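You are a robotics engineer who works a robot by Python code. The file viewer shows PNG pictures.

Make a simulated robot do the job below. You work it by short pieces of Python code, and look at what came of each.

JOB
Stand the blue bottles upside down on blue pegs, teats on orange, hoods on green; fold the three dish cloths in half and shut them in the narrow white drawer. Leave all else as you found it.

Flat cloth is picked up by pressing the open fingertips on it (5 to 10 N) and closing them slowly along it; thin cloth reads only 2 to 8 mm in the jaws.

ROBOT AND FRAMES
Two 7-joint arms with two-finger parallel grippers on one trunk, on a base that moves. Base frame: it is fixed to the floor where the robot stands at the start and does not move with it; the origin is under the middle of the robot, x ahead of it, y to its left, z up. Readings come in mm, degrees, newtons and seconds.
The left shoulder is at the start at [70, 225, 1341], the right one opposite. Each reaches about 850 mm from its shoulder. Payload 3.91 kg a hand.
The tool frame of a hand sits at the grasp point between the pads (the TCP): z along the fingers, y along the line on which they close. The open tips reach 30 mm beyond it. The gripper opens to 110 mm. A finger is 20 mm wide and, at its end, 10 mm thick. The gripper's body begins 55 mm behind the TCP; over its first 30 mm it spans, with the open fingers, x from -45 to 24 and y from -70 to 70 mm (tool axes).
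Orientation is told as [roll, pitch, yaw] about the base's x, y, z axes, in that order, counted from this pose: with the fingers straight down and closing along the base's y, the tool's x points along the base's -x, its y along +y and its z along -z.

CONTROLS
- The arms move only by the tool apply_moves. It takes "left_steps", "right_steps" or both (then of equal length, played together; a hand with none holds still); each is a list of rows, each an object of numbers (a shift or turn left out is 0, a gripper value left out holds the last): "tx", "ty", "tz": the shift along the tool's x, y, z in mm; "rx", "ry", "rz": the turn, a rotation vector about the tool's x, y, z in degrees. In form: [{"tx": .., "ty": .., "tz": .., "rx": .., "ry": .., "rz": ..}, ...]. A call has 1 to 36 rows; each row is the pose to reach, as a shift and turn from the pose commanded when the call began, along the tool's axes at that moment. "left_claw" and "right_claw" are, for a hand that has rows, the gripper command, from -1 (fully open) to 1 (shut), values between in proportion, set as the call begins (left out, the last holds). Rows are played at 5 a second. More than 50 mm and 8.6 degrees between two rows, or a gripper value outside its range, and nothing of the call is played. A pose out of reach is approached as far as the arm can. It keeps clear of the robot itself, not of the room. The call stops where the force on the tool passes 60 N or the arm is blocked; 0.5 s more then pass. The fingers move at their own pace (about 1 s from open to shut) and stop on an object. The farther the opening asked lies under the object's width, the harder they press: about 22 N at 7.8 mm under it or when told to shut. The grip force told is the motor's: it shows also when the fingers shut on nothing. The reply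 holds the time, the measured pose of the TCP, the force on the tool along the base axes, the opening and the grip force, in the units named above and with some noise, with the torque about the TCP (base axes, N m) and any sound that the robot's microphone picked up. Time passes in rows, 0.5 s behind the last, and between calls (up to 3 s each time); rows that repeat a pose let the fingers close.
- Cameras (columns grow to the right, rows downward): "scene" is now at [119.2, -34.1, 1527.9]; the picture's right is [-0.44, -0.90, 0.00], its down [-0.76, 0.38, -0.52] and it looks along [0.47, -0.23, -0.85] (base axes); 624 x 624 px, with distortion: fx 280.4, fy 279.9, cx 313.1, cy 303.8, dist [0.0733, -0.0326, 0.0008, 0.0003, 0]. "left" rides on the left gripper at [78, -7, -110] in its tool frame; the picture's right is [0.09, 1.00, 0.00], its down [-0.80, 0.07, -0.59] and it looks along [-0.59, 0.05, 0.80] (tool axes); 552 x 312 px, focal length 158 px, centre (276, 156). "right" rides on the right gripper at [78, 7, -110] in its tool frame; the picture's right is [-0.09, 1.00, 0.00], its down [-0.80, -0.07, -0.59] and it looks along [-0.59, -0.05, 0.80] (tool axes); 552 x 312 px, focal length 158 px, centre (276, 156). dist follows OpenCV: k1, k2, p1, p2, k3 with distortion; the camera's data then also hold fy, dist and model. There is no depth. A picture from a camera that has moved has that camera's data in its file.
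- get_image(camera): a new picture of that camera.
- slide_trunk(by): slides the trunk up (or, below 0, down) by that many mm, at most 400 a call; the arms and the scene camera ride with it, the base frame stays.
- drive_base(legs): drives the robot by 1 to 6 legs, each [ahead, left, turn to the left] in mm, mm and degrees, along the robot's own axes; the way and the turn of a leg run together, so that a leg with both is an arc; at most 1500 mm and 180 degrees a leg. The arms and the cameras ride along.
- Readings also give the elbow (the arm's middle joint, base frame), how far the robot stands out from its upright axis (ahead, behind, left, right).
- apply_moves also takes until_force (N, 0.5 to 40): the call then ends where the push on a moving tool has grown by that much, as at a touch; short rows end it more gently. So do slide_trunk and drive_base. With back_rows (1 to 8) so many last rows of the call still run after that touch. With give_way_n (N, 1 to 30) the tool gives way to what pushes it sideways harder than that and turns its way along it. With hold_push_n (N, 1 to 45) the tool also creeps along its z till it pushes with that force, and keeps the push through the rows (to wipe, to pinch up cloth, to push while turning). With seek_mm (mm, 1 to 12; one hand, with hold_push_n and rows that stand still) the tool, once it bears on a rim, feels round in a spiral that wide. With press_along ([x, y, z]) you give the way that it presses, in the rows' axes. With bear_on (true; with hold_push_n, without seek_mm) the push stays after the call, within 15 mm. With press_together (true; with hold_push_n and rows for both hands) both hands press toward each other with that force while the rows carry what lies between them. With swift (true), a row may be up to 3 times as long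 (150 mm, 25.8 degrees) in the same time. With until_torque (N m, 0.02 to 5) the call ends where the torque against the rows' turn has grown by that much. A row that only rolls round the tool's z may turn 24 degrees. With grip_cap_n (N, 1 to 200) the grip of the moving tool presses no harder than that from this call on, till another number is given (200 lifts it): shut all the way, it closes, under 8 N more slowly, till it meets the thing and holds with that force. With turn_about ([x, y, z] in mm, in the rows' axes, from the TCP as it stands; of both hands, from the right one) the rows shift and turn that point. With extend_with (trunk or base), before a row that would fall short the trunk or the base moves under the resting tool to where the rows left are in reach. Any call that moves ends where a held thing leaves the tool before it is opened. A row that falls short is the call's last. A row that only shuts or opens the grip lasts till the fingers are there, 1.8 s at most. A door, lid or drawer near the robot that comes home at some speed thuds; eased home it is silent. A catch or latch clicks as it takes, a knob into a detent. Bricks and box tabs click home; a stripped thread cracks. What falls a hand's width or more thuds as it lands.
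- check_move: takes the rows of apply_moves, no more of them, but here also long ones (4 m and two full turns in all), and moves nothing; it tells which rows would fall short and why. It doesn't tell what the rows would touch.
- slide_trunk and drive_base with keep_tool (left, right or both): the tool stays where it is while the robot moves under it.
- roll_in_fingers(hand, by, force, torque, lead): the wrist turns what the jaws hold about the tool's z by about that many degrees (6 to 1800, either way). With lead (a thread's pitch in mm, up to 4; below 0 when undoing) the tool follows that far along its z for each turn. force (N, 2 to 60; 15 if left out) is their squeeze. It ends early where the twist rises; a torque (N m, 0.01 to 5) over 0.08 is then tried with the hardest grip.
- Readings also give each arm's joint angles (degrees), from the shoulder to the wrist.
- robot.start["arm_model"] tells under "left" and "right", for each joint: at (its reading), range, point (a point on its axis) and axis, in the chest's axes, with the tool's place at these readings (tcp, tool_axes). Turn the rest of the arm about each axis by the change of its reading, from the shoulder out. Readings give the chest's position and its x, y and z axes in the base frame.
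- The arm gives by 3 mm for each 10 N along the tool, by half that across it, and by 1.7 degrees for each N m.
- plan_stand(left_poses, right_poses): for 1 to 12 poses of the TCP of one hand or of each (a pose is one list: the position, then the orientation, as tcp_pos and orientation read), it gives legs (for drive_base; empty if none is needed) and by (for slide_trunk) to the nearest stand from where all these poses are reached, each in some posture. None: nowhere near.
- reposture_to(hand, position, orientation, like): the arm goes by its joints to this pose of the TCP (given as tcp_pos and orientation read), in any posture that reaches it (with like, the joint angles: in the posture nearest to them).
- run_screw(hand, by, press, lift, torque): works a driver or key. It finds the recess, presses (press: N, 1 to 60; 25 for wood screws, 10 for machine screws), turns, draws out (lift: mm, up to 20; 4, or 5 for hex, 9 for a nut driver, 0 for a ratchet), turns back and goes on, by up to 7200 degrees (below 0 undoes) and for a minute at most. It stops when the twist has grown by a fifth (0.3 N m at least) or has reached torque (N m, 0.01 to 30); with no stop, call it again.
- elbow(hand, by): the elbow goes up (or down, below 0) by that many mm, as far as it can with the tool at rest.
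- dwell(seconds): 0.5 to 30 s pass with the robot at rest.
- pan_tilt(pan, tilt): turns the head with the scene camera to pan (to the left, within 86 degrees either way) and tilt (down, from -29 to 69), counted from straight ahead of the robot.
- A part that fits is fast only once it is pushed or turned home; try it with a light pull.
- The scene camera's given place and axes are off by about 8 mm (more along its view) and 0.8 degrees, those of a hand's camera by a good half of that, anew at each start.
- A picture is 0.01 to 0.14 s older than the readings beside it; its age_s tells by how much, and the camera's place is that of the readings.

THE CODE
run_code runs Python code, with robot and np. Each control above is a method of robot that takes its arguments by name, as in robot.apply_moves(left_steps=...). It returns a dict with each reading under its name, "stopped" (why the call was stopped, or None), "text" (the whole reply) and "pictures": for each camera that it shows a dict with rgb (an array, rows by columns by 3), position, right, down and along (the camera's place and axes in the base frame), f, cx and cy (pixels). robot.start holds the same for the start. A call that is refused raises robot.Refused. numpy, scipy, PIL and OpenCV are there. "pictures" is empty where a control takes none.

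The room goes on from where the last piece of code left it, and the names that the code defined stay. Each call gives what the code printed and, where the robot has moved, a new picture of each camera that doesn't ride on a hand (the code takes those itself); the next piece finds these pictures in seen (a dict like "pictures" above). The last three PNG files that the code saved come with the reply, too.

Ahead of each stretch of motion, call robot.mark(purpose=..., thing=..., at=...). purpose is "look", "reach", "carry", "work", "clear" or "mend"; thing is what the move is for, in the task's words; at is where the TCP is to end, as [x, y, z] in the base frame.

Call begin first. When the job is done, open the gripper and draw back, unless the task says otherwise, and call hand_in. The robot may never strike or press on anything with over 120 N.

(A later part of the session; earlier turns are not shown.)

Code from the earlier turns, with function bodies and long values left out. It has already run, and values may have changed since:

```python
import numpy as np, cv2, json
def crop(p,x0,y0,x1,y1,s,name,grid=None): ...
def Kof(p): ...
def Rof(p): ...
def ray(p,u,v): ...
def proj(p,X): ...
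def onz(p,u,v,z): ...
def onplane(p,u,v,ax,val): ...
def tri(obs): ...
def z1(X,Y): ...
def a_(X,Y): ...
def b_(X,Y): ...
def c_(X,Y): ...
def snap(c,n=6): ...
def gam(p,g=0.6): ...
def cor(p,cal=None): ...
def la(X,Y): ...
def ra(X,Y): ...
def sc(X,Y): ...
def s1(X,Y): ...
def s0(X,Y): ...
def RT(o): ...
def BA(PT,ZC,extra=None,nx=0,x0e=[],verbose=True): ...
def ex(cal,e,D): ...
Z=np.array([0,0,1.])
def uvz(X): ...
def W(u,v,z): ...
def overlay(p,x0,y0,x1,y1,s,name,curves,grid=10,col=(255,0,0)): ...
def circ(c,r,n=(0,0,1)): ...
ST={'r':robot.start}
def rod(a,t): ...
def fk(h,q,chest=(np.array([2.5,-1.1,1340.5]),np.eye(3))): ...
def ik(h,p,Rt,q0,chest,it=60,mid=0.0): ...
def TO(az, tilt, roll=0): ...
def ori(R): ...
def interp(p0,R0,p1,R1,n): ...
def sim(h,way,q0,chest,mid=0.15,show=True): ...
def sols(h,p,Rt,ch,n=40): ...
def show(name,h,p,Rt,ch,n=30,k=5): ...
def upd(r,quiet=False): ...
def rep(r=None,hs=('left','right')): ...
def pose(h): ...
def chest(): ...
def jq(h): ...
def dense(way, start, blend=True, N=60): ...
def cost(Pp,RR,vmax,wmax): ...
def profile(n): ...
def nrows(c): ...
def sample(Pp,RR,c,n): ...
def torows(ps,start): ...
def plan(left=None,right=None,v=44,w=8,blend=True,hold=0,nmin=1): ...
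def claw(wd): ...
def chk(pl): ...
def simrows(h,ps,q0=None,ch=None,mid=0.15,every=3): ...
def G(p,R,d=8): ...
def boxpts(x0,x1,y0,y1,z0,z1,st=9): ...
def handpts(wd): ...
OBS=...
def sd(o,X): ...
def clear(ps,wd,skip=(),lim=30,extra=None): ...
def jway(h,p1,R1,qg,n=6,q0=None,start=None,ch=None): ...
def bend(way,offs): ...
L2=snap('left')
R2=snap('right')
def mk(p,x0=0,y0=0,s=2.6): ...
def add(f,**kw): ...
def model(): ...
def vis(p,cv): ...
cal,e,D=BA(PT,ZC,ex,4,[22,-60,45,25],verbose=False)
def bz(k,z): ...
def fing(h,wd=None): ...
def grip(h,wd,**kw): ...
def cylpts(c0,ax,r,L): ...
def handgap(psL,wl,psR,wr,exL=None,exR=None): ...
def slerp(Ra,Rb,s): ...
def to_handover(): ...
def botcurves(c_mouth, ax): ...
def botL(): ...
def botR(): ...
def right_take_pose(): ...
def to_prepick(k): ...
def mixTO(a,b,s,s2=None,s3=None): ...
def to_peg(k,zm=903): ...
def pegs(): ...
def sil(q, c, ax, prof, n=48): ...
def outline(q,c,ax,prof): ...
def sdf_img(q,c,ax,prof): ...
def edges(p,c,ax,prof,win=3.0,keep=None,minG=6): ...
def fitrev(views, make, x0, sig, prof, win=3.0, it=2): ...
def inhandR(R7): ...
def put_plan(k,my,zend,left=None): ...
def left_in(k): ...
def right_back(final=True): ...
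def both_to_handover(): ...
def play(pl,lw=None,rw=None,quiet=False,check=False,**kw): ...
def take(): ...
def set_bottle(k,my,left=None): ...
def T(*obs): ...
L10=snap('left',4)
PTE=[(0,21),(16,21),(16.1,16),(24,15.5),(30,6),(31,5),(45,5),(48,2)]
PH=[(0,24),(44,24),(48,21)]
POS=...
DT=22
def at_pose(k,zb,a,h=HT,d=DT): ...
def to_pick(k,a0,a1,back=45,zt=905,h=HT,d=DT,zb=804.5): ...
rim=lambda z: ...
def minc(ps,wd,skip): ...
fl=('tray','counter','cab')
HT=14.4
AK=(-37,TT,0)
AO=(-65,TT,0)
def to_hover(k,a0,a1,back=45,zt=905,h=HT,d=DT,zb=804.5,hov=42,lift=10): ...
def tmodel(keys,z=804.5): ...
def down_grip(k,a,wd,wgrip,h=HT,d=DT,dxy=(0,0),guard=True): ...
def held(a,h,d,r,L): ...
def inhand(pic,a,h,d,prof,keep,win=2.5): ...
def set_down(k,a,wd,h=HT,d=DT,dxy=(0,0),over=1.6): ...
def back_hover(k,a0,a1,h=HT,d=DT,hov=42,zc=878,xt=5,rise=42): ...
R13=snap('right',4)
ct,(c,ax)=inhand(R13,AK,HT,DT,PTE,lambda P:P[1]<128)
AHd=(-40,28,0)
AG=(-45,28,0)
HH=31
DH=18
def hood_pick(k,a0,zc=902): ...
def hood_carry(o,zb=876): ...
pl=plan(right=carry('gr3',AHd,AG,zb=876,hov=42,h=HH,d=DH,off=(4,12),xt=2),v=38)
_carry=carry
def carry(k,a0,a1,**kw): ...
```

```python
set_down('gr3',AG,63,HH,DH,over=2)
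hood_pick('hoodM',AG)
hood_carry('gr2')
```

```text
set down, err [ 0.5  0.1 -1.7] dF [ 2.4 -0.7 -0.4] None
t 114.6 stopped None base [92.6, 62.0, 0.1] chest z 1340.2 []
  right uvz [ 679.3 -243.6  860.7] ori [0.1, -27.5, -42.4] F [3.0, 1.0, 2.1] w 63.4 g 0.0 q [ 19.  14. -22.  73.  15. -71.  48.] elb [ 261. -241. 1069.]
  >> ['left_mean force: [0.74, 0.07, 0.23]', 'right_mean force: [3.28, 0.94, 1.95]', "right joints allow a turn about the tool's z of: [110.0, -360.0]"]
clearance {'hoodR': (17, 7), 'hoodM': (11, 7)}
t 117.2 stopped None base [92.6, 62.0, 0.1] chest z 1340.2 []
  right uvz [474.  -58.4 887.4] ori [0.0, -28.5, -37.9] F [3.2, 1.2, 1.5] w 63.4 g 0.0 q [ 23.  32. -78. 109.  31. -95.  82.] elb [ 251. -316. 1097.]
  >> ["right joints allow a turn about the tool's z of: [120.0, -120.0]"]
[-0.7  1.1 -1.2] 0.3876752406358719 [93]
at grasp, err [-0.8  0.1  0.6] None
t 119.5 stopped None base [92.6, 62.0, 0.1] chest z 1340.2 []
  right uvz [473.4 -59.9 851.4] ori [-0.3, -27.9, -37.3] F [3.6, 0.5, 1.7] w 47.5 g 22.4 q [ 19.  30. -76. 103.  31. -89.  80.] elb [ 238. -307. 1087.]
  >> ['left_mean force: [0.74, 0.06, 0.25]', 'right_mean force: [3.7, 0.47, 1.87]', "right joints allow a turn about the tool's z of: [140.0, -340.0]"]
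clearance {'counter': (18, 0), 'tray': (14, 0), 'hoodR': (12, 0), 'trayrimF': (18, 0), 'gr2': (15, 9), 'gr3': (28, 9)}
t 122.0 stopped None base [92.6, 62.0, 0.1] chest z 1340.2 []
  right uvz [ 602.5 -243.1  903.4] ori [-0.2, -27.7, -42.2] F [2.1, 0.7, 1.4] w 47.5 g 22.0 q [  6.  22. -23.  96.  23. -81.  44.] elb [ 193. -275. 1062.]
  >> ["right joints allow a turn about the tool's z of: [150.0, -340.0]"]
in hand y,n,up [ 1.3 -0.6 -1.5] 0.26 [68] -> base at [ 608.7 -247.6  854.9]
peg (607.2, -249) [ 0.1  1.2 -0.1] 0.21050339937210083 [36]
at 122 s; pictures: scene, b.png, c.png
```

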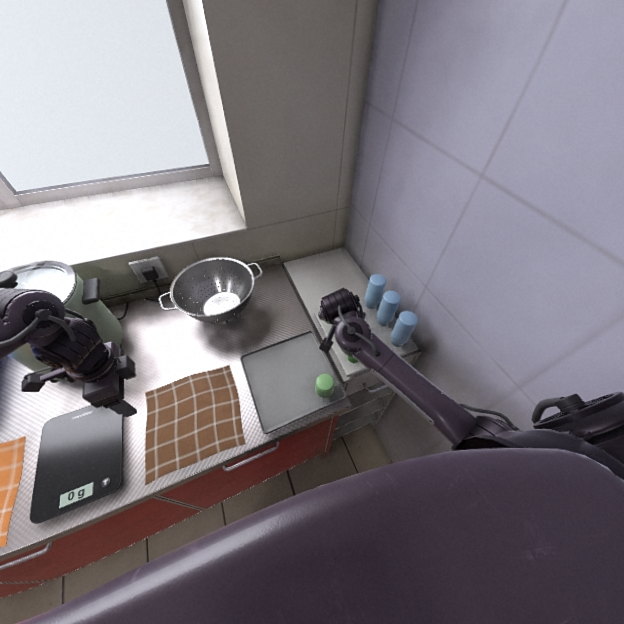

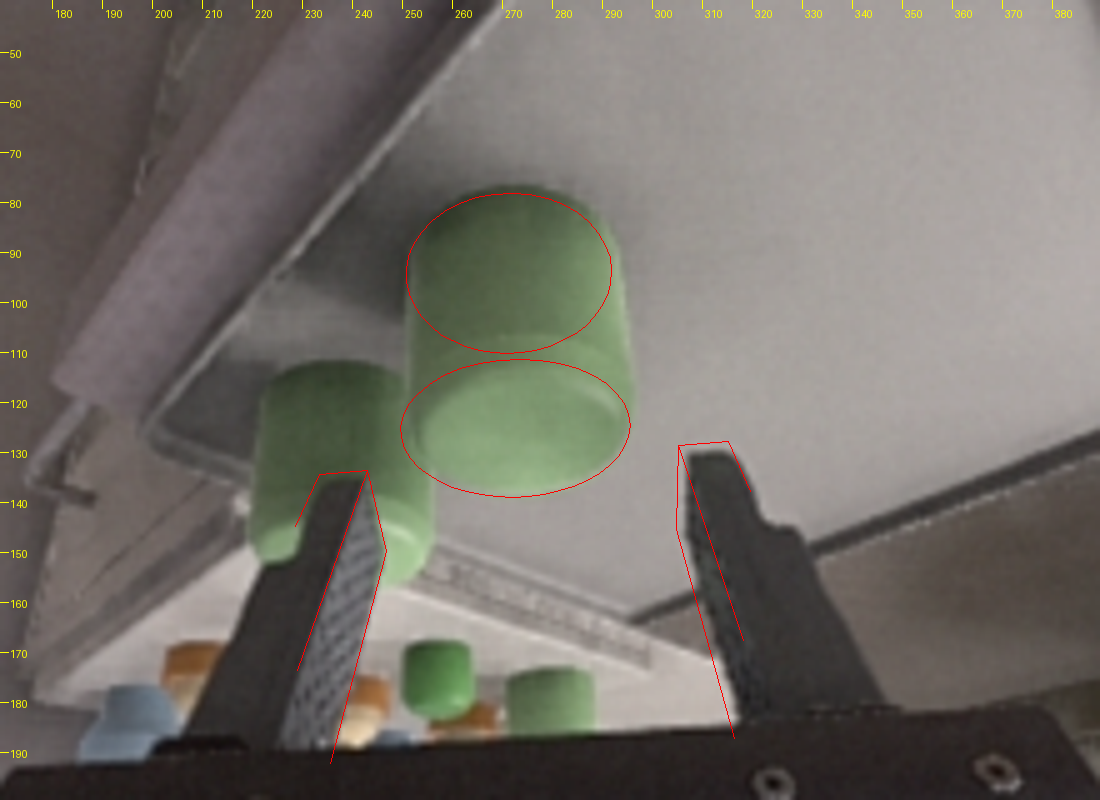

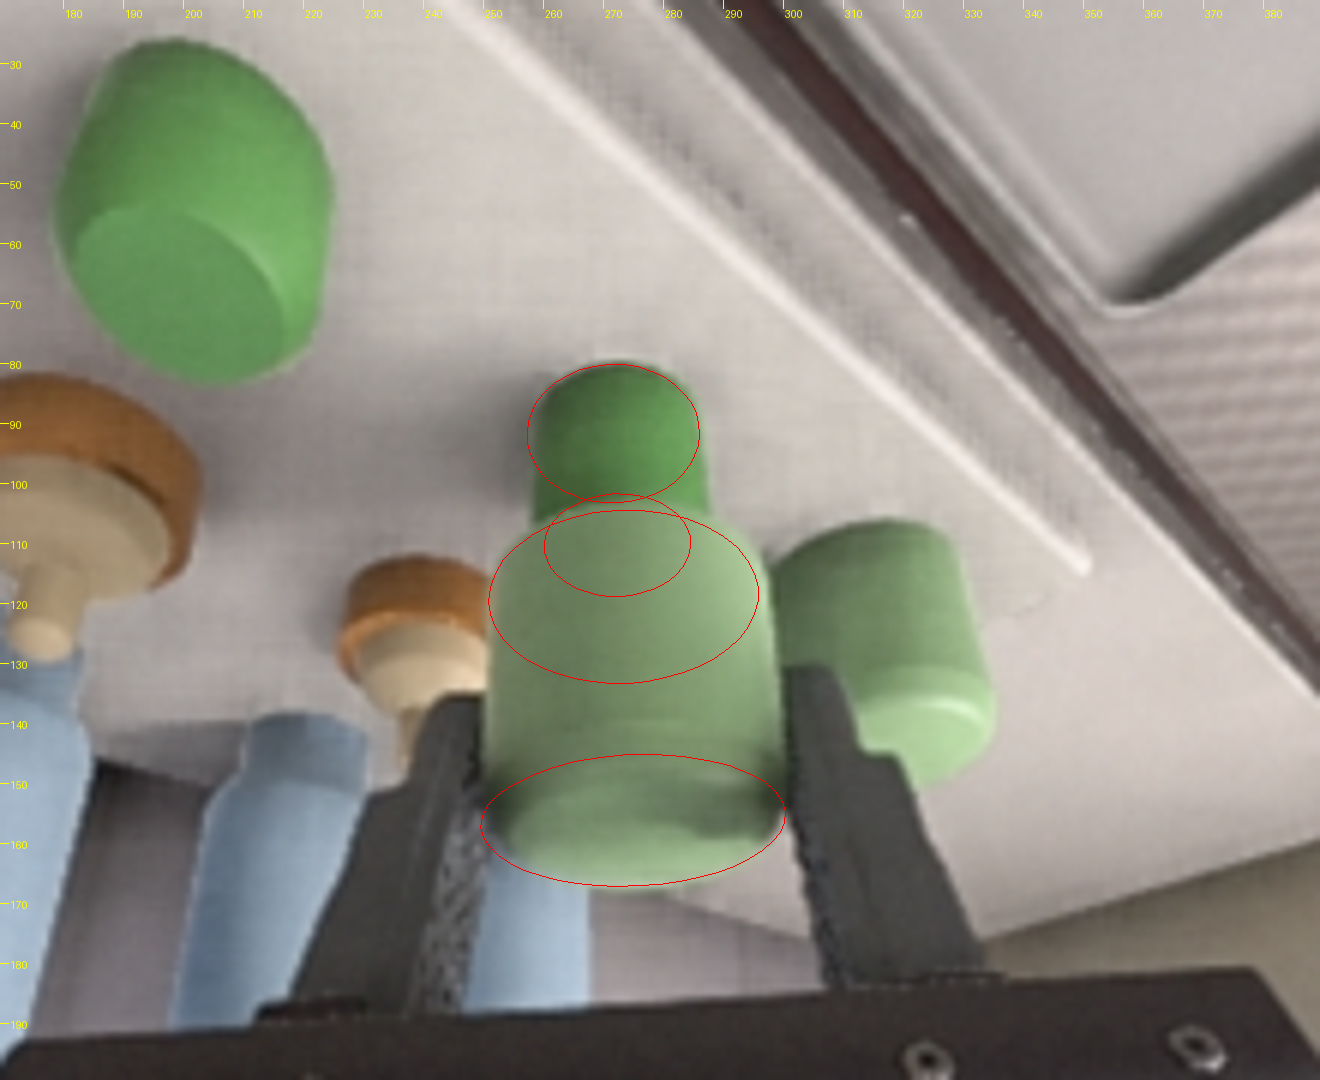

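```python
set_down('gr2',AG,64,HH,DH,over=2)
AHd=(-22,28,0)
hood_pick('hoodR',AG,zc=892)
hood_carry('gr1',zb=866)
```

```text
set down, err [-0.5 -0.2 -1. ] dF [-0.1 -1.3  2.2] None
t 124.9 stopped None base [92.6, 62.0, 0.1] chest z 1340.7 []
  right uvz [ 600.9 -242.6  860.2] ori [0.2, -28.0, -42.4] F [1.8, 1.3, 1.9] w 64.4 g 0.2 q [  4.  20. -23.  90.  20. -74.  47.] elb [ 189. -267. 1059.]
  >> ['left_mean force: [0.35, 0.12, -0.47]', 'right_mean force: [1.8, 0.32, 3.23]', "right joints allow a turn about the tool's z of: [110.0, -360.0]"]
clearance {'hoodR': (11, 4)}
t 126.9 stopped None base [92.6, 62.0, 0.1] chest z 1340.7 []
  right uvz [ 473.9 -131.6  889.1] ori [-0.4, -28.1, -19.6] F [3.5, -0.6, 1.6] w 64.4 g 0.0 q [ -4.  39. -48. 118.  27. -76.  51.] elb [ 141. -347. 1098.]
  >> ["right joints allow a turn about the tool's z of: [160.0, -360.0]"]
[-0.3  0.6 -1.4] 0.41814085841178894 [103]
at grasp, err [-0.2  0.7  0.4] None
t 129.0 stopped None base [92.6, 62.0, 0.1] chest z 1340.7 []
  right uvz [ 473.8 -131.2  851.5] ori [0.1, -27.9, -19.3] F [2.3, -0.3, 1.3] w 47.9 g 21.9 q [ -6.  36. -47. 112.  25. -70.  51.] elb [ 132. -335. 1090.]
  >> ['left_mean force: [-0.05, 1.16, -1.26]', 'right_mean force: [2.48, -0.1, 1.45]', "right joints allow a turn about the tool's z of: [130.0, -360.0]"]
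clearance {'counter': (24, 0), 'tray': (20, 0), 'trayrimR': (20, 0), 'trayrimF': (22, 0), 'gr1': (15, 5), 'gr2': (28, 5)}
t 130.7 stopped None base [92.6, 62.0, 0.1] chest z 1340.7 []
  right uvz [ 523.6 -242.5  904. ] ori [0.0, -28.1, -42.6] F [2.5, 1.1, 1.3] w 47.9 g 21.8 q [ -8.  30. -25. 111.  28. -81.  47.] elb [ 129. -311. 1076.]
  >> ["right joints allow a turn about the tool's z of: [170.0, -350.0]"]
in hand y,n,up [ 1.4 -0.5 -1.2] 0.25 [70] -> base at [ 530.3 -247.2  855.9]
peg (529.5, -248.7) [ 0.2  1.  -0.1] 0.23712113499641418 [35]
at 131 s; pictures: scene, b.png, c.png
```

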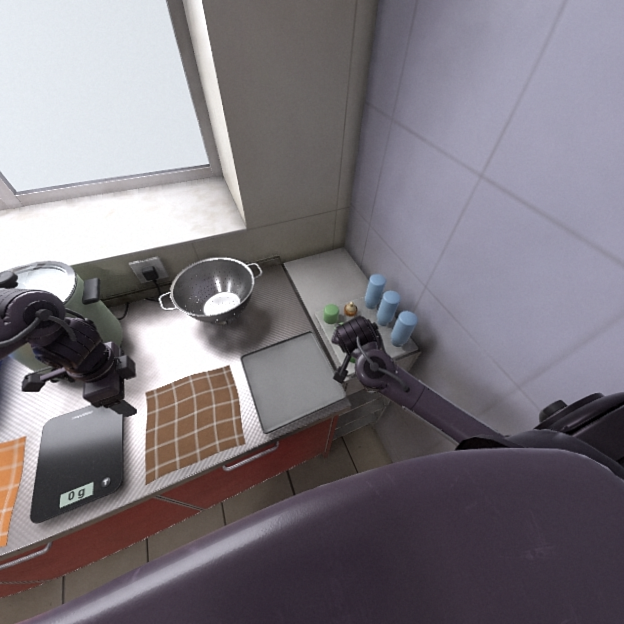

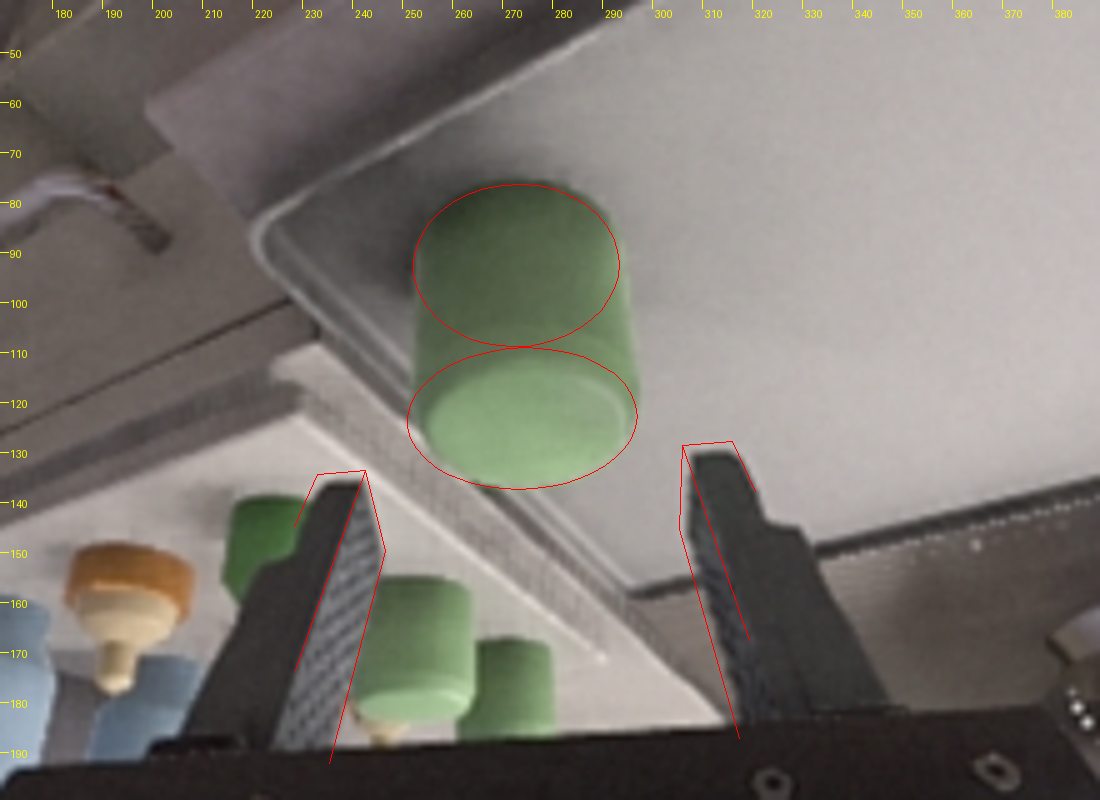

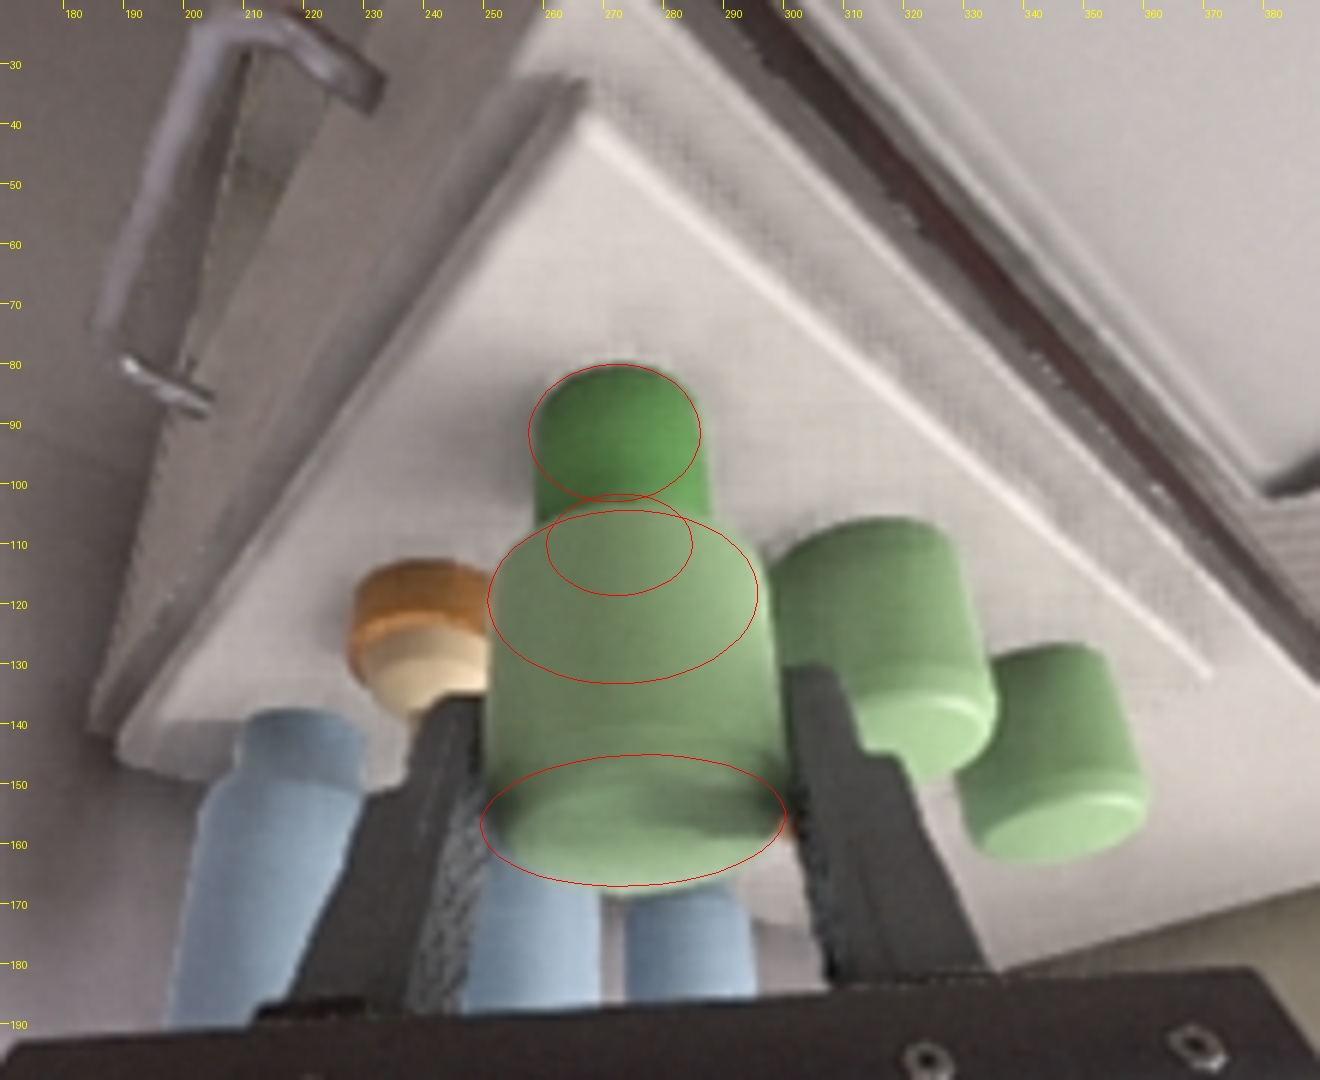

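```python
set_down('gr1',AG,64,HH,DH,over=2)
R15=snap('right',6)
def hmodel(u=452,v0=-379,v1=-273,z=723,uf=483):
    return [np.array([W(uf,v0,z),W(u,v0,z),W(u,v1,z),W(uf,v1,z)])]
for k in ['handle R','handle L','handleR foot','drawer top right','drawer bot right','rack fr corner']: print(k,uvz(D[k]))
overlay(gam(R15,.7),150,0,300,170,6.5,'a.png',hmodel())
overlay(gam(R2,.7),210,110,350,200,9,'b.png',hmodel())
overlay(gam(L2,.7),0,100,130,200,9,'c.png',hmodel())
```

```text
set down, err [ 0.2  0.  -1.1] dF [ 0.3 -0.5  2.1] None
t 133.6 stopped None base [92.6, 62.0, 0.1] chest z 1340.7 []
  right uvz [ 523.2 -243.   860.2] ori [0.0, -28.1, -42.6] F [2.7, 0.7, 1.2] w 63.7 g 0.0 q [ -8.  26. -25. 104.  28. -74.  47.] elb [ 124. -296. 1069.]
  >> ['left_mean force: [-1.03, 0.76, -0.79]', 'right_mean force: [3.04, 0.78, 2.26]', "right joints allow a turn about the tool's z of: [120.0, -360.0]"]
handle R [ 449.2 -377.9  724.1]
handle L [ 452.3 -273.7  723.6]
handleR foot [ 480.2 -380.6  722.8]
drawer top right [ 480.2 -442.8  779.1]
drawer bot right [ 482.9 -443.3  664.4]
rack fr corner [ 489.3 -444.   813.7]
at 134 s; pictures: scene, a.png, b.png, c.png
```

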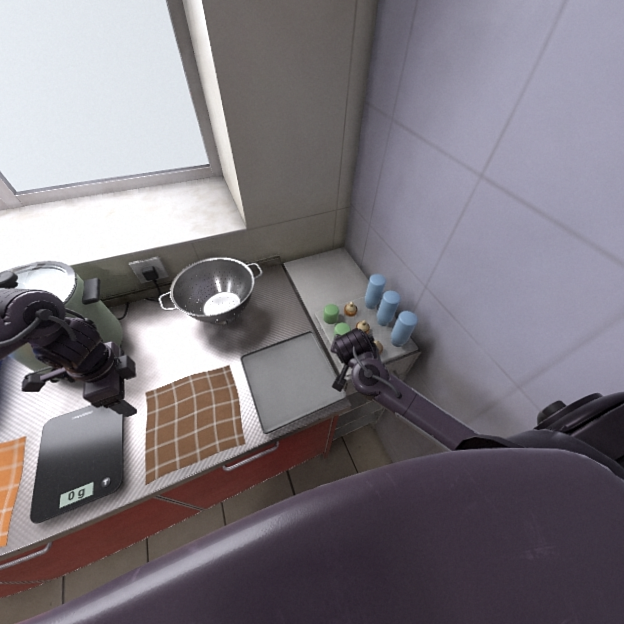

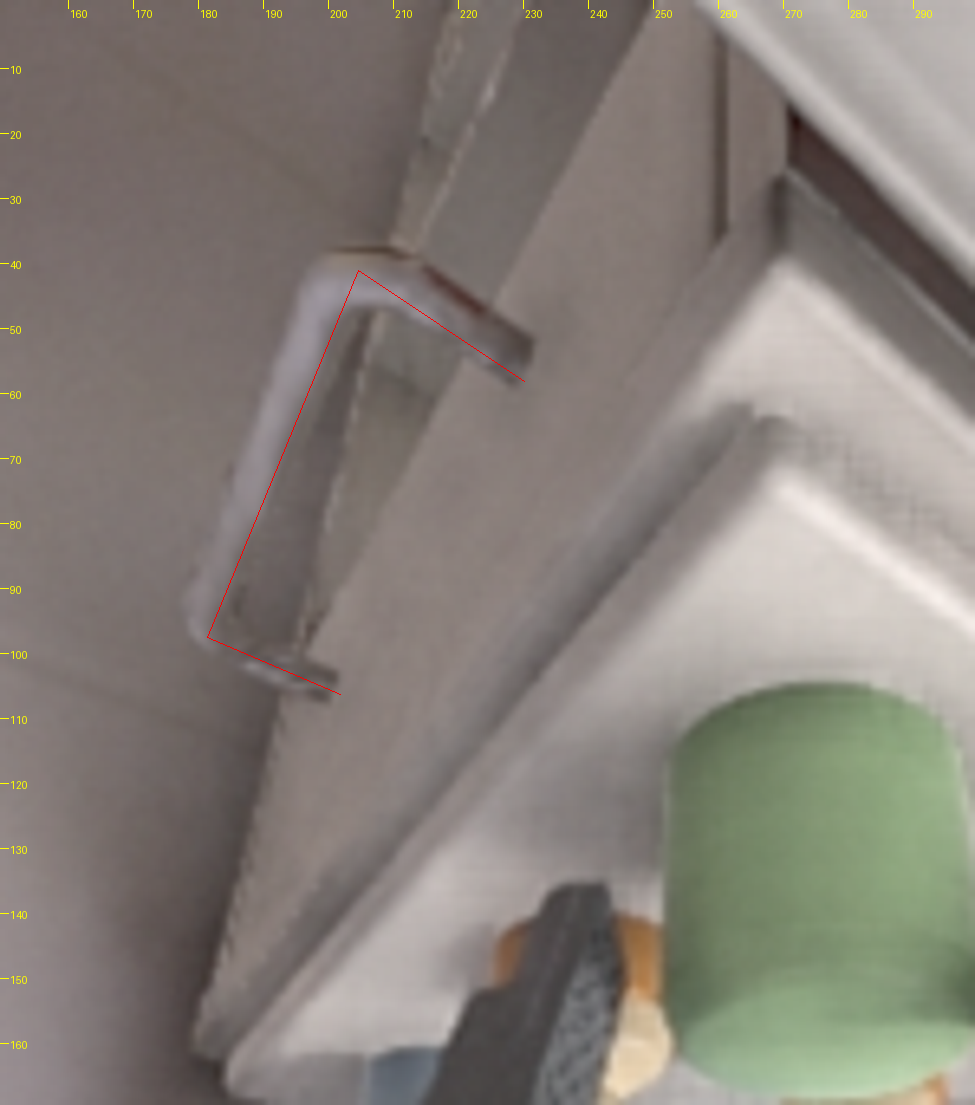

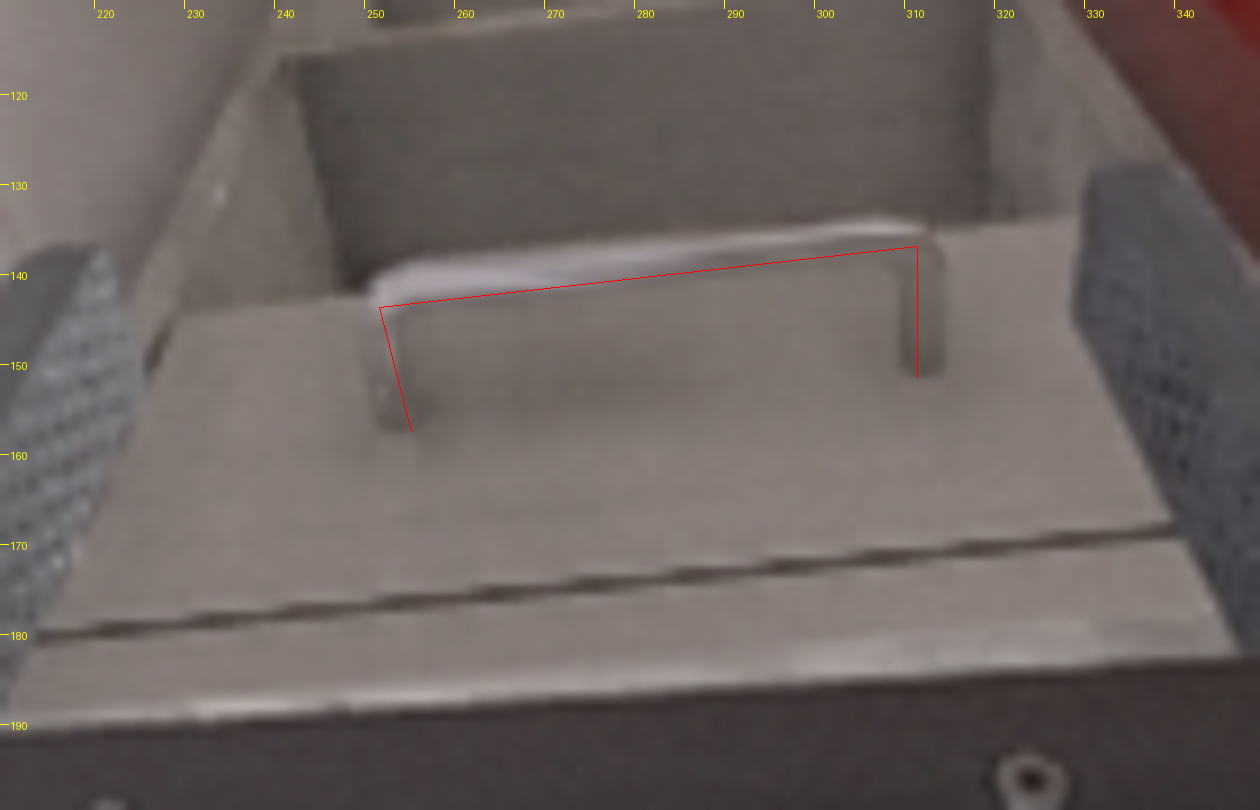

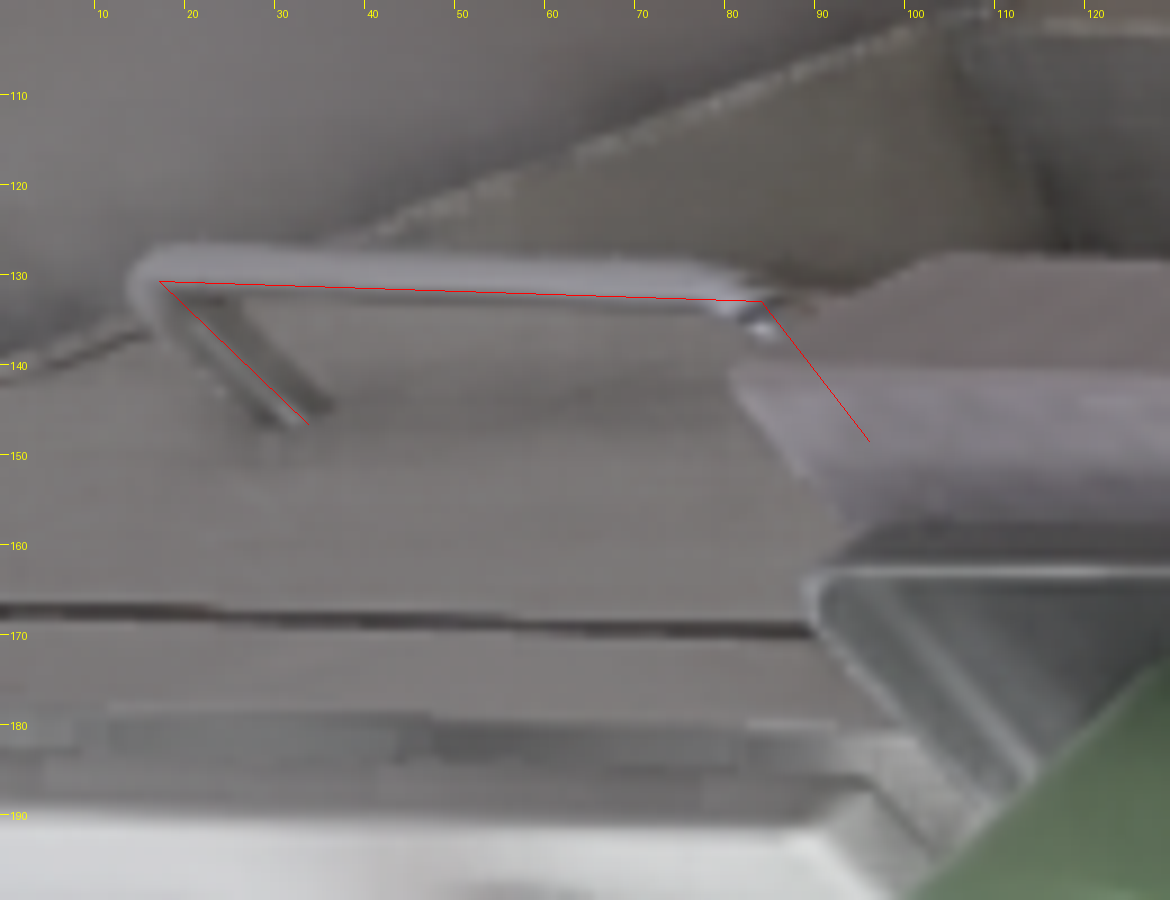

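```python
OBS['cab']=('box',[481,1000,-457,-195,0,801]); OBS['rack']=('box',[489,725,-445,-208,800,815.3])
for zc in (1340,1270):
    ch=(np.array([95,62,zc],float),np.eye(3)); print('chest',zc)
    for u in (448,300,130):
        show(f'u {u}','right',*G(W(u,-315,723),TO(0,32,-90),16),ch,n=24,k=4)
l10=mk(L10)
print('table legs',uvz(onz(cor(L10),*l10(268,180)[1:],0)),uvz(onz(cor(L10),*l10(372,392)[1:],0)))
print('base',[uvz(onz(cor(L10),*l10(*xy)[1:],z)) for xy in [(303,155),(297,228),(455,378)] for z in (100,200)])
```

```text
chest 1340
u 448 23
    m 35 [  38.   64. -112.   88.   15.  -23.    1.] elb [ 230. -433. 1218.]
    m 55 [  9.  64. -74.  89.   8. -21. -13.] elb [ 173. -431. 1195.]
    m 55 [ -8.  60. -50.  89.   3. -20. -22.] elb [ 134. -419. 1176.]
    m 38 [-28.  33.  -5.  88. -14. -23. -55.] elb [  48. -326. 1108.]
    m  2 [  -7.  -21.   55.   87.  -31.  -44. -124.] elb [ 135.  -76. 1055.]
u 300 23
    m 45 [  10.   70. -102.   95.   37.  -22.  -13.] elb [ 159. -444. 1220.]
    m 48 [  7.  70. -98.  95.  36. -21. -14.] elb [ 154. -444. 1220.]
    m 21 [-45.  57. -29.  97.  17. -13. -36.] elb [  38. -411. 1207.]
    m 16 [-50.  13.  17.  97. -20. -14. -76.] elb [ -59. -234. 1140.]
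    m  3 [ -28.  -20.   56.   94.  -48.  -31. -112.] elb [  35.  -74. 1082.]
u 130 15
    m 26 [-22.  64. -92.  87.  58. -12. -21.] elb [  86. -427. 1202.]
    m 28 [-38.  63. -71.  88.  52.  -7. -26.] elb [  55. -423. 1215.]
    m 17 [  -1.   61. -123.   85.   67.  -21.  -14.] elb [ 131. -423. 1181.]
    m  2 [-64.  51. -29.  91.  33.   4. -42.] elb [ -24. -387. 1238.]
    m  5 [ -46.  -18.   60.   87.  -57.  -11. -112.] elb [ -43.  -86. 1130.]
chest 1270
u 448 23
    m 40 [ 11.  76. -73. 104.   5. -26.  -9.] elb [ 166. -456. 1181.]
    m 38 [-28.  62. -22. 104.  -6. -26. -25.] elb [  91. -429. 1133.]
    m 21 [-26.  -2.  31. 102. -36. -42. -86.] elb [  40. -162.  993.]
    m  2 [ -13.  -21.   49.  102.  -39.  -52. -110.] elb [107. -74. 990.]
u 300 19
    m 32 [  22.   82. -115.  111.   38.  -24.  -16.] elb [ 158. -463. 1211.]
    m 33 [  4.  82. -94. 111.  36. -23. -18.] elb [ 145. -463. 1211.]
    m 23 [-43.  79. -43. 112.  30. -21. -23.] elb [ 105. -459. 1208.]
    m 11 [ 53. -12. 133. 108.  64. -81.  72.] elb [ 386. -131. 1082.]
    m  2 [-35. -21.  54. 109. -54. -34. -97.] elb [   5.  -70. 1030.]
u 130 18
    m 20 [-26.  75. -93. 103.  64. -13. -27.] elb [  99. -451. 1183.]
    m 22 [-35.  75. -83. 103.  62. -11. -28.] elb [  89. -450. 1189.]
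    m 20 [-46.  74. -69. 104.  59.  -9. -30.] elb [  75. -449. 1196.]
    m  2 [  15.   67. -145.  100.   77.  -23.  -20.] elb [ 160. -442. 1145.]
    m  2 [-64. -14.  47. 105. -50.  -4. -95.] elb [-100.  -99. 1129.]
table legs [-412.1  149.     0. ] [-424.1 -437.7    0. ]
base [array([-222. ,  222.2,  100. ]), array([-136.3,  238.2,  200. ]), array([-306.5,   78.3,  100. ]), array([-212. ,  109.4,  200. ]), array([ -79.8, -293.5,  100. ]), array([  -9.1, -223.4,  200. ])]
at 134 s; pictures: none, as the robot has not moved
```

```python
for bx,by,zc in [(85,190,1340),(85,190,1280)]:
    ch=(np.array([bx,by,zc],float),np.eye(3)); print('chest',ch[0])
    for u,t in ((448,30),(300,20),(130,10)):
        show(f'u {u}','right',*G(W(u,-310,723),TO(0,t,-90),16),ch,n=24,k=4)
```

```text
chest [  85.  190. 1340.]
u 448 22
    m 50 [ 29.  69. -97.  74.   7.  -4.  -0.] elb [ 197. -316. 1230.]
    m 69 [  9.  68. -68.  75.   0.  -4. -10.] elb [ 166. -313. 1214.]
    m 60 [ -6.  64. -45.  74.  -6.  -4. -20.] elb [ 138. -304. 1196.]
    m 45 [-21.  46.  -5.  73. -24. -10. -46.] elb [  85. -252. 1137.]
    m  2 [ 31. -12.  99.  75.  -1. -63. 170.] elb [ 305.   -2. 1085.]
u 300 24
    m 55 [ 12.  79. -92.  87.  10.  -6.  -3.] elb [ 153. -332. 1267.]
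    m 57 [  2.  79. -80.  87.   8.  -6.  -5.] elb [ 144. -332. 1266.]
    m 20 [-46.  63. -11.  87. -11.  -6. -27.] elb [  55. -303. 1231.]
    m 27 [-39.  24.  30.  83. -42. -23. -70.] elb [  -9. -164. 1118.]
    m 14 [ 35.  -9. 111.  85.  31. -69. 127.] elb [ 317.  -17. 1091.]
u 130 22
    m 34 [  11.   81. -113.   89.   22.   -7.   -2.] elb [ 142. -334. 1278.]
    m 55 [ -9.  82. -90.  89.  20.  -6.  -5.] elb [ 128. -334. 1280.]
    m 13 [-53.  78. -39.  89.  12.  -4. -13.] elb [  90. -330. 1284.]
    m 13 [ 36.  12. 134.  83.  60. -58.  73.] elb [ 307. -126. 1098.]
    m 12 [ -11.  -11.   95.   84.  -56.  -64. -134.] elb [  96.   -0. 1048.]
chest [  85.  190. 1280.]
u 448 24
    m 37 [  45.   79. -110.   88.    5.   -7.    1.] elb [ 186. -334. 1224.]
    m 56 [ -3.  78. -53.  88.  -4.  -7.  -9.] elb [ 146. -331. 1202.]
    m 37 [-29.  65. -12.  88. -17.  -9. -25.] elb [  93. -308. 1156.]
    m 39 [-23.  24.  29.  84. -45. -29. -67.] elb [  58. -170. 1025.]
    m  6 [ 36. -17.  96.  88.  14. -71. 159.] elb [ 324.   19. 1042.]
u 300 14
    m  2 [-64.  57.  16.  99. -22. -11. -31.] elb [   8. -291. 1195.]
    m 16 [-50.  33.  30.  96. -43. -21. -53.] elb [ -35. -203. 1109.]
    m 23 [-32.   9.  50.  94. -61. -39. -76.] elb [   3.  -98. 1025.]
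    m 20 [-26.   3.  57.  93. -64. -45. -83.] elb [  29.  -70. 1007.]
    m  2 [ 23. -19.  99.  99.  -1. -81. 170.] elb [ 263.   36. 1012.]
u 130 13
    m  2 [-64.  18.  42.  98. -50. -20. -67.] elb [ -99. -137. 1144.]
    m  7 [-59.  13.  48.  97. -56. -25. -72.] elb [ -92. -110. 1118.]
    m 14 [-40.  -1.  67.  95. -70. -42. -88.] elb [ -37.  -46. 1046.]
    m  7 [   4.   -9.  115.   93.  -77.  -81. -131.] elb [164. -12. 982.]
    m 10 [ 16. -13. 106. 100.  35. -86. 127.] elb [230.   5. 994.]
at 134 s; pictures: none, as the robot has not moved
```

```python
p,R=pose('right'); b=p-52*R[:,2]+8*Z
pl=plan(right=[((p+b)/2,R),(b,R),(W(478,-235,918),TO(-25,28,-5))],v=30)
clear(pl['right'],64,lim=30)
robot.mark(purpose='clear',thing='hood',at=pl['right'][-1][0].tolist())
play(pl,check=True,quiet=True)
def base(): return np.array(ST['r']['robot x, y, heading'],float)
def leg_to(u,v,hd):  # room position and heading
    x,y,h=base(); d=W(u,v,0)[:2]-[x,y]; c,s=np.cos(np.radians(h)),np.sin(np.radians(h))
    return [float(c*d[0]+s*d[1]),float(-s*d[0]+c*d[1]),float(hd+2.5-h)]
robot.mark(purpose='reach',thing='narrow white drawer',at=W(440,-310,740).tolist())
print(leg_to(95,190,0))
upd(robot.drive_base(legs=[leg_to(95,190,0)],keep_tool='both'))
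S16=snap('scene',4); R16=snap('right',4)
overlay(S16,200,200,520,520,4,'a.png',hmodel(448.5,-379,-271,723,481))
overlay(gam(R16,.7),0,0,552,312,2.6,'b.png',hmodel(448.5,-379,-271,723,481),20)
```

```text
clearance {'gr1': (8, 0), 'gr2': (23, 0), 'tor1': (24, 0), 'rack': (24, 0)}
[-5.747774670012516, 131.9732366611154, 2.4]
t 139.1 stopped None base [82.3, 190.7, 2.5] chest z 1340.9 []
  left uvz [601.7 290.6 940.6] ori [0.0, 0.1, -87.5] F [-0.5, 1.4, -1.3] w 79.9 g 0.0 q [ 68.  23. -82.  75. -84. -19.  49.] elb [ 424.  515. 1240.]
  right uvz [ 478.9 -235.9  917.9] ori [-2.3, -27.5, -16.7] F [2.5, 0.6, 2.2] w 63.7 g 0.0 q [-13.  -9.  39. 116. -28. -71.   9.] elb [ 105.   -2. 1047.]
at 139 s; pictures: scene, a.png, b.png
```

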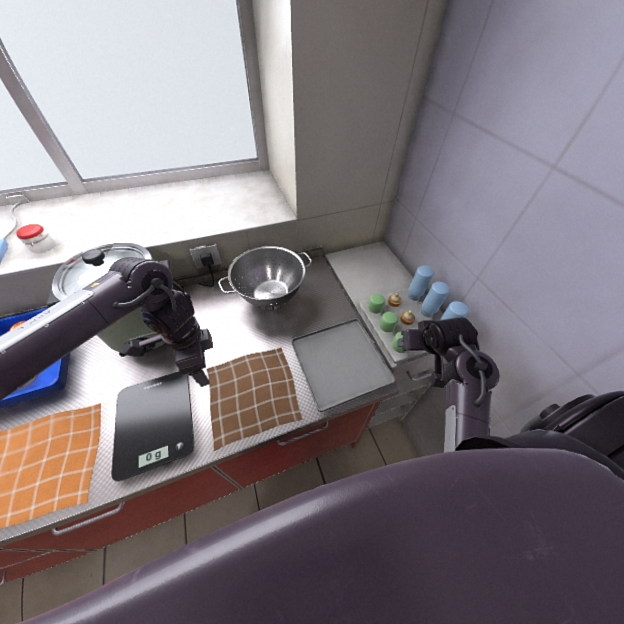

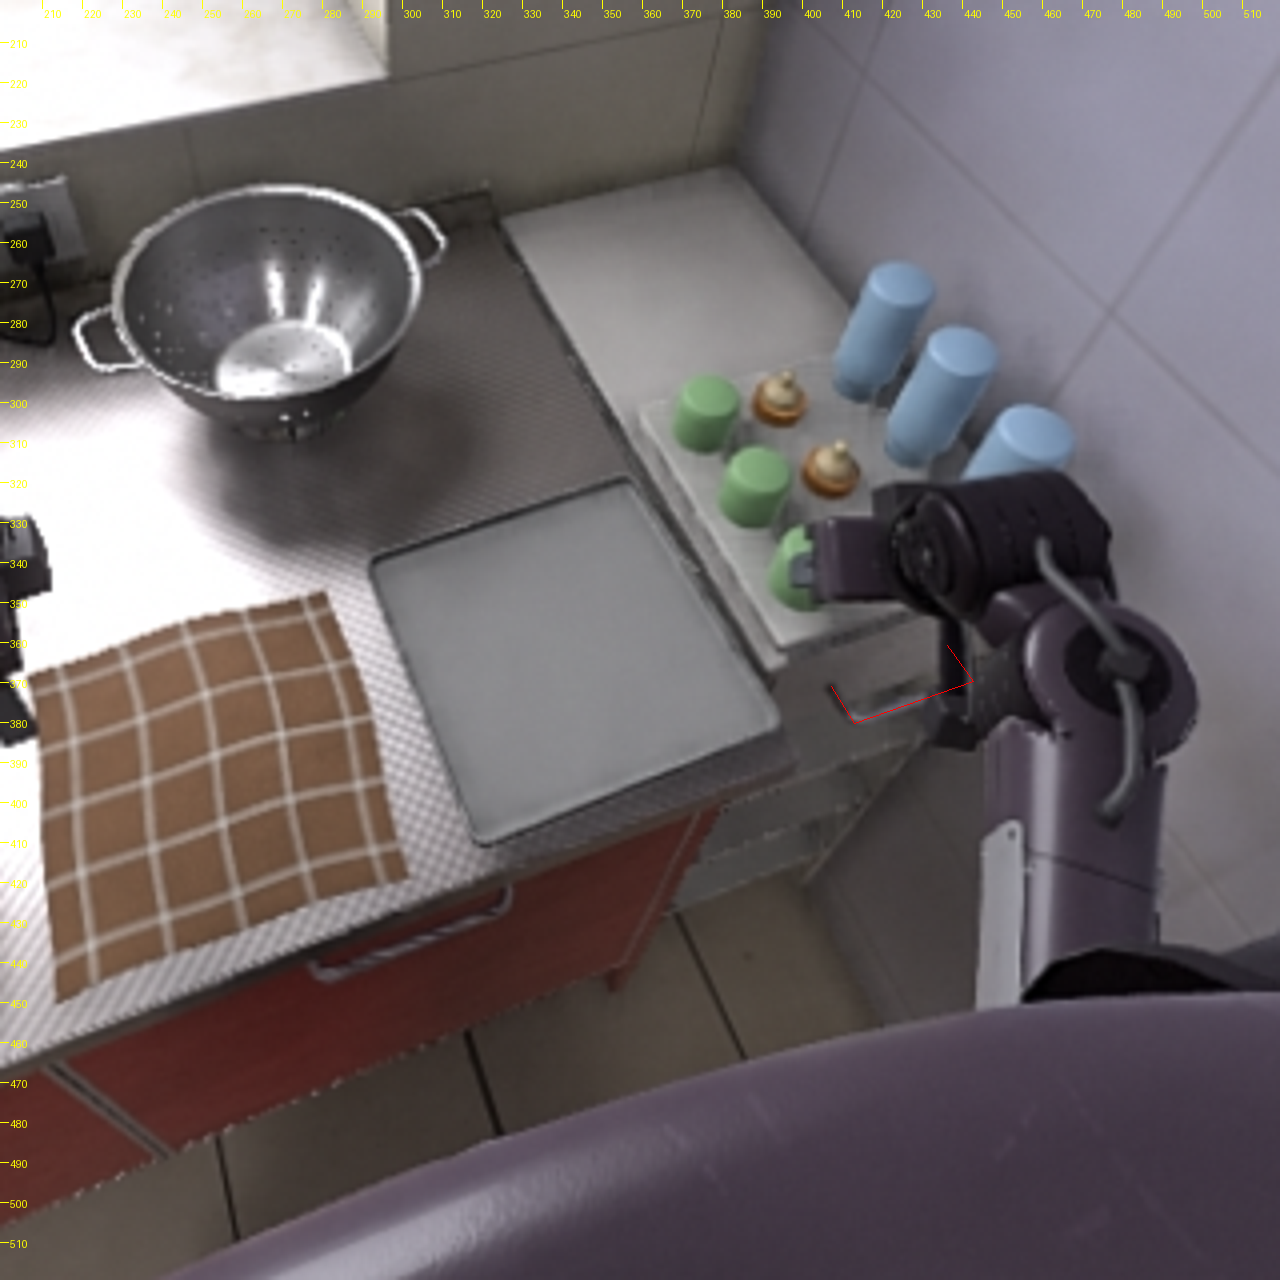

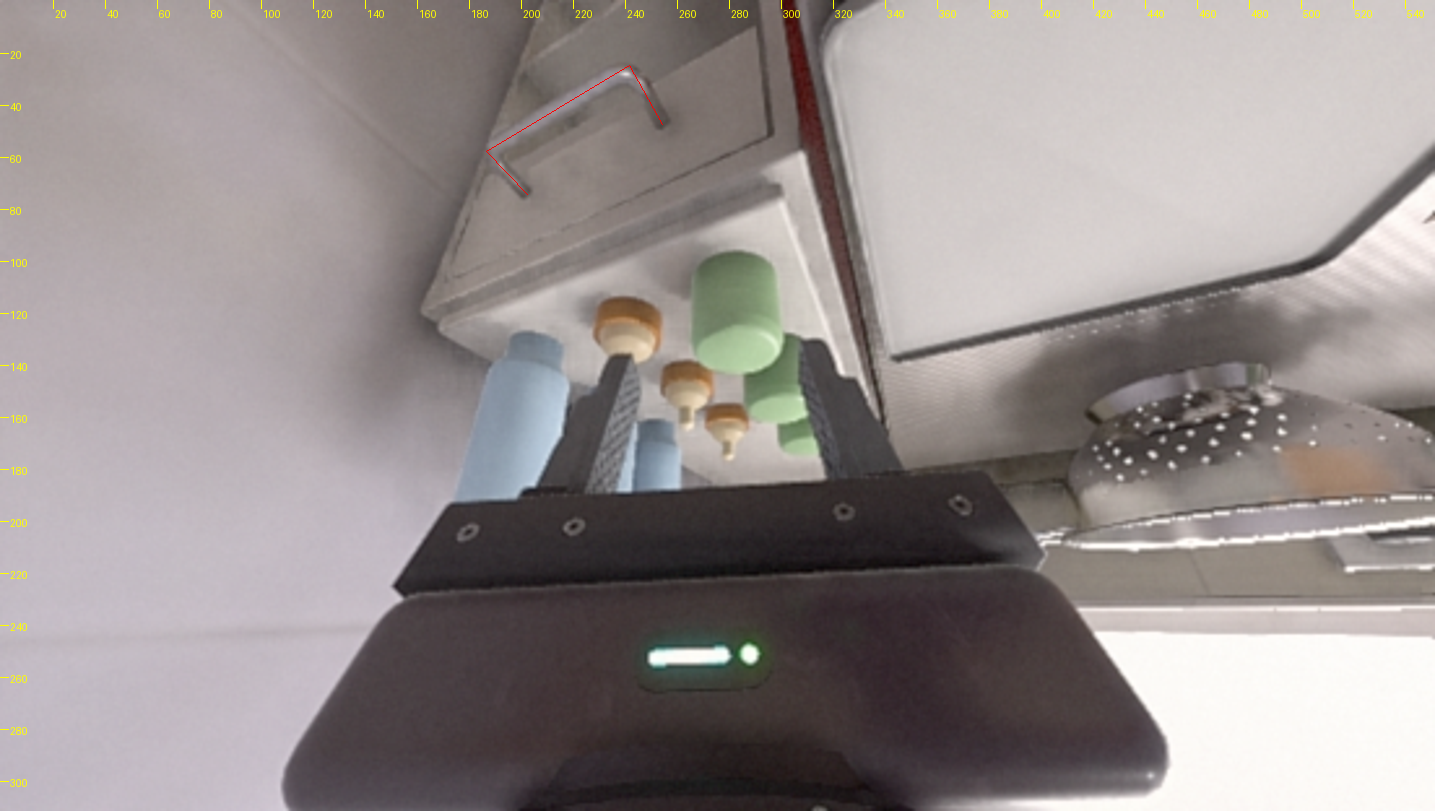

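```python
RH=TO(0,32,-90); GH=G(W(448.5,-316,723),RH,17)
OBS['handle']=('box',[444.5,452.5,-379,-271,719,727])
pre=(GH[0]-48*RH[:,2],RH)
way=[(W(425,-275,880),TO(-15,30,-35)),(W(405,-310,805),TO(-3,32,-80)),pre]
pl=plan(right=way,v=38)
q=simrows('right',pl['right'],mid=.03,every=2); clear(pl['right'],64,lim=30);clear([GH],28,lim=30); chk(pl)
pull=[GH]+[G(W(u,-316,723),RH,17) for u in np.arange(420,100,-40)]
simrows('right',pull,q0=q,mid=.03,every=2)
print(robot.check_move(right_steps=torows(pl['right']+pull,pose('right')))['text'])
```

```text
0 [ 473.4 -239.4  915.4] [-14.  -8.  41. 115. -33. -70.  10.] dq 5 err 0 elb [ 104.   -7. 1047.] wr [ 392. -204. 1083.]
2 [ 450.4 -254.3  903.2] [-18.  -4.  45. 113. -47. -62.  10.] dq 6 err 0 elb [  82.  -31. 1051.] wr [ 364. -222. 1069.]
4 [ 430.7 -269.   887.9] [-24.   4.  44. 111. -51. -52.   4.] dq 5 err 0 elb [  50.  -69. 1063.] wr [ 341. -242. 1053.]
6 [ 420.5 -281.   871.1] [-29.   9.  42. 107. -49. -44.  -8.] dq 7 err 0 elb [  31.  -98. 1077.] wr [ 326. -258. 1035.]
8 [ 412.9 -291.3  853. ] [-32.  13.  40. 103. -47. -37. -22.] dq 7 err 0 elb [  21. -118. 1088.] wr [ 315. -273. 1015.]
10 [ 407.5 -300.4  832.7] [-33.  17.  38.  98. -45. -31. -37.] dq 8 err 0 elb [  19. -135. 1096.] wr [ 308. -288.  994.]
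12 [ 405.1 -308.7  809.2] [-33.  21.  36.  91. -43. -25. -52.] dq 8 err 0 elb [  24. -152. 1100.] wr [ 304. -303.  970.]
14 [ 411.9 -315.   783.3] [-30.  24.  31.  84. -41. -20. -65.] dq 6 err 0 elb [  39. -169. 1101.] wr [ 311. -314.  944.]
15 [ 414.1 -316.   778.1] [-29.  25.  31.  82. -41. -20. -68.] dq 3 err 0 elb [  44. -172. 1100.] wr [ 313. -316.  939.]
clearance {'cab': (15, 15)}
clearance {'cab': (5, 0), 'rack': (20, 0), 'handle': (9, 0)}
16 rows: every row is in reach
0 [ 439.5 -316.   737.4] [-21.  26.  25.  70. -37. -17. -73.] dq 12 err 0 elb [  82. -174. 1086.] wr [ 339. -316.  899.]
2 [ 371.  -316.   737.4] [-32.  23.  30.  76. -38. -13. -74.] dq 6 err 0 elb [  32. -163. 1101.] wr [ 270. -316.  899.]
4 [ 291.  -316.   737.4] [-41.  19.  35.  79. -39.  -7. -78.] dq 4 err 0 elb [ -12. -142. 1120.] wr [ 190. -316.  899.]
6 [ 211.  -316.   737.4] [-48.  14.  41.  78. -43.  -1. -84.] dq 3 err 0 elb [ -43. -120. 1137.] wr [ 110. -316.  899.]
8 [ 131.  -316.   737.4] [-52.  11.  47.  72. -48.   6. -92.] dq 4 err 0 elb [ -61. -106. 1150.] wr [  30. -316.  899.]
every row is in reach
at 139 s; pictures: scene
```

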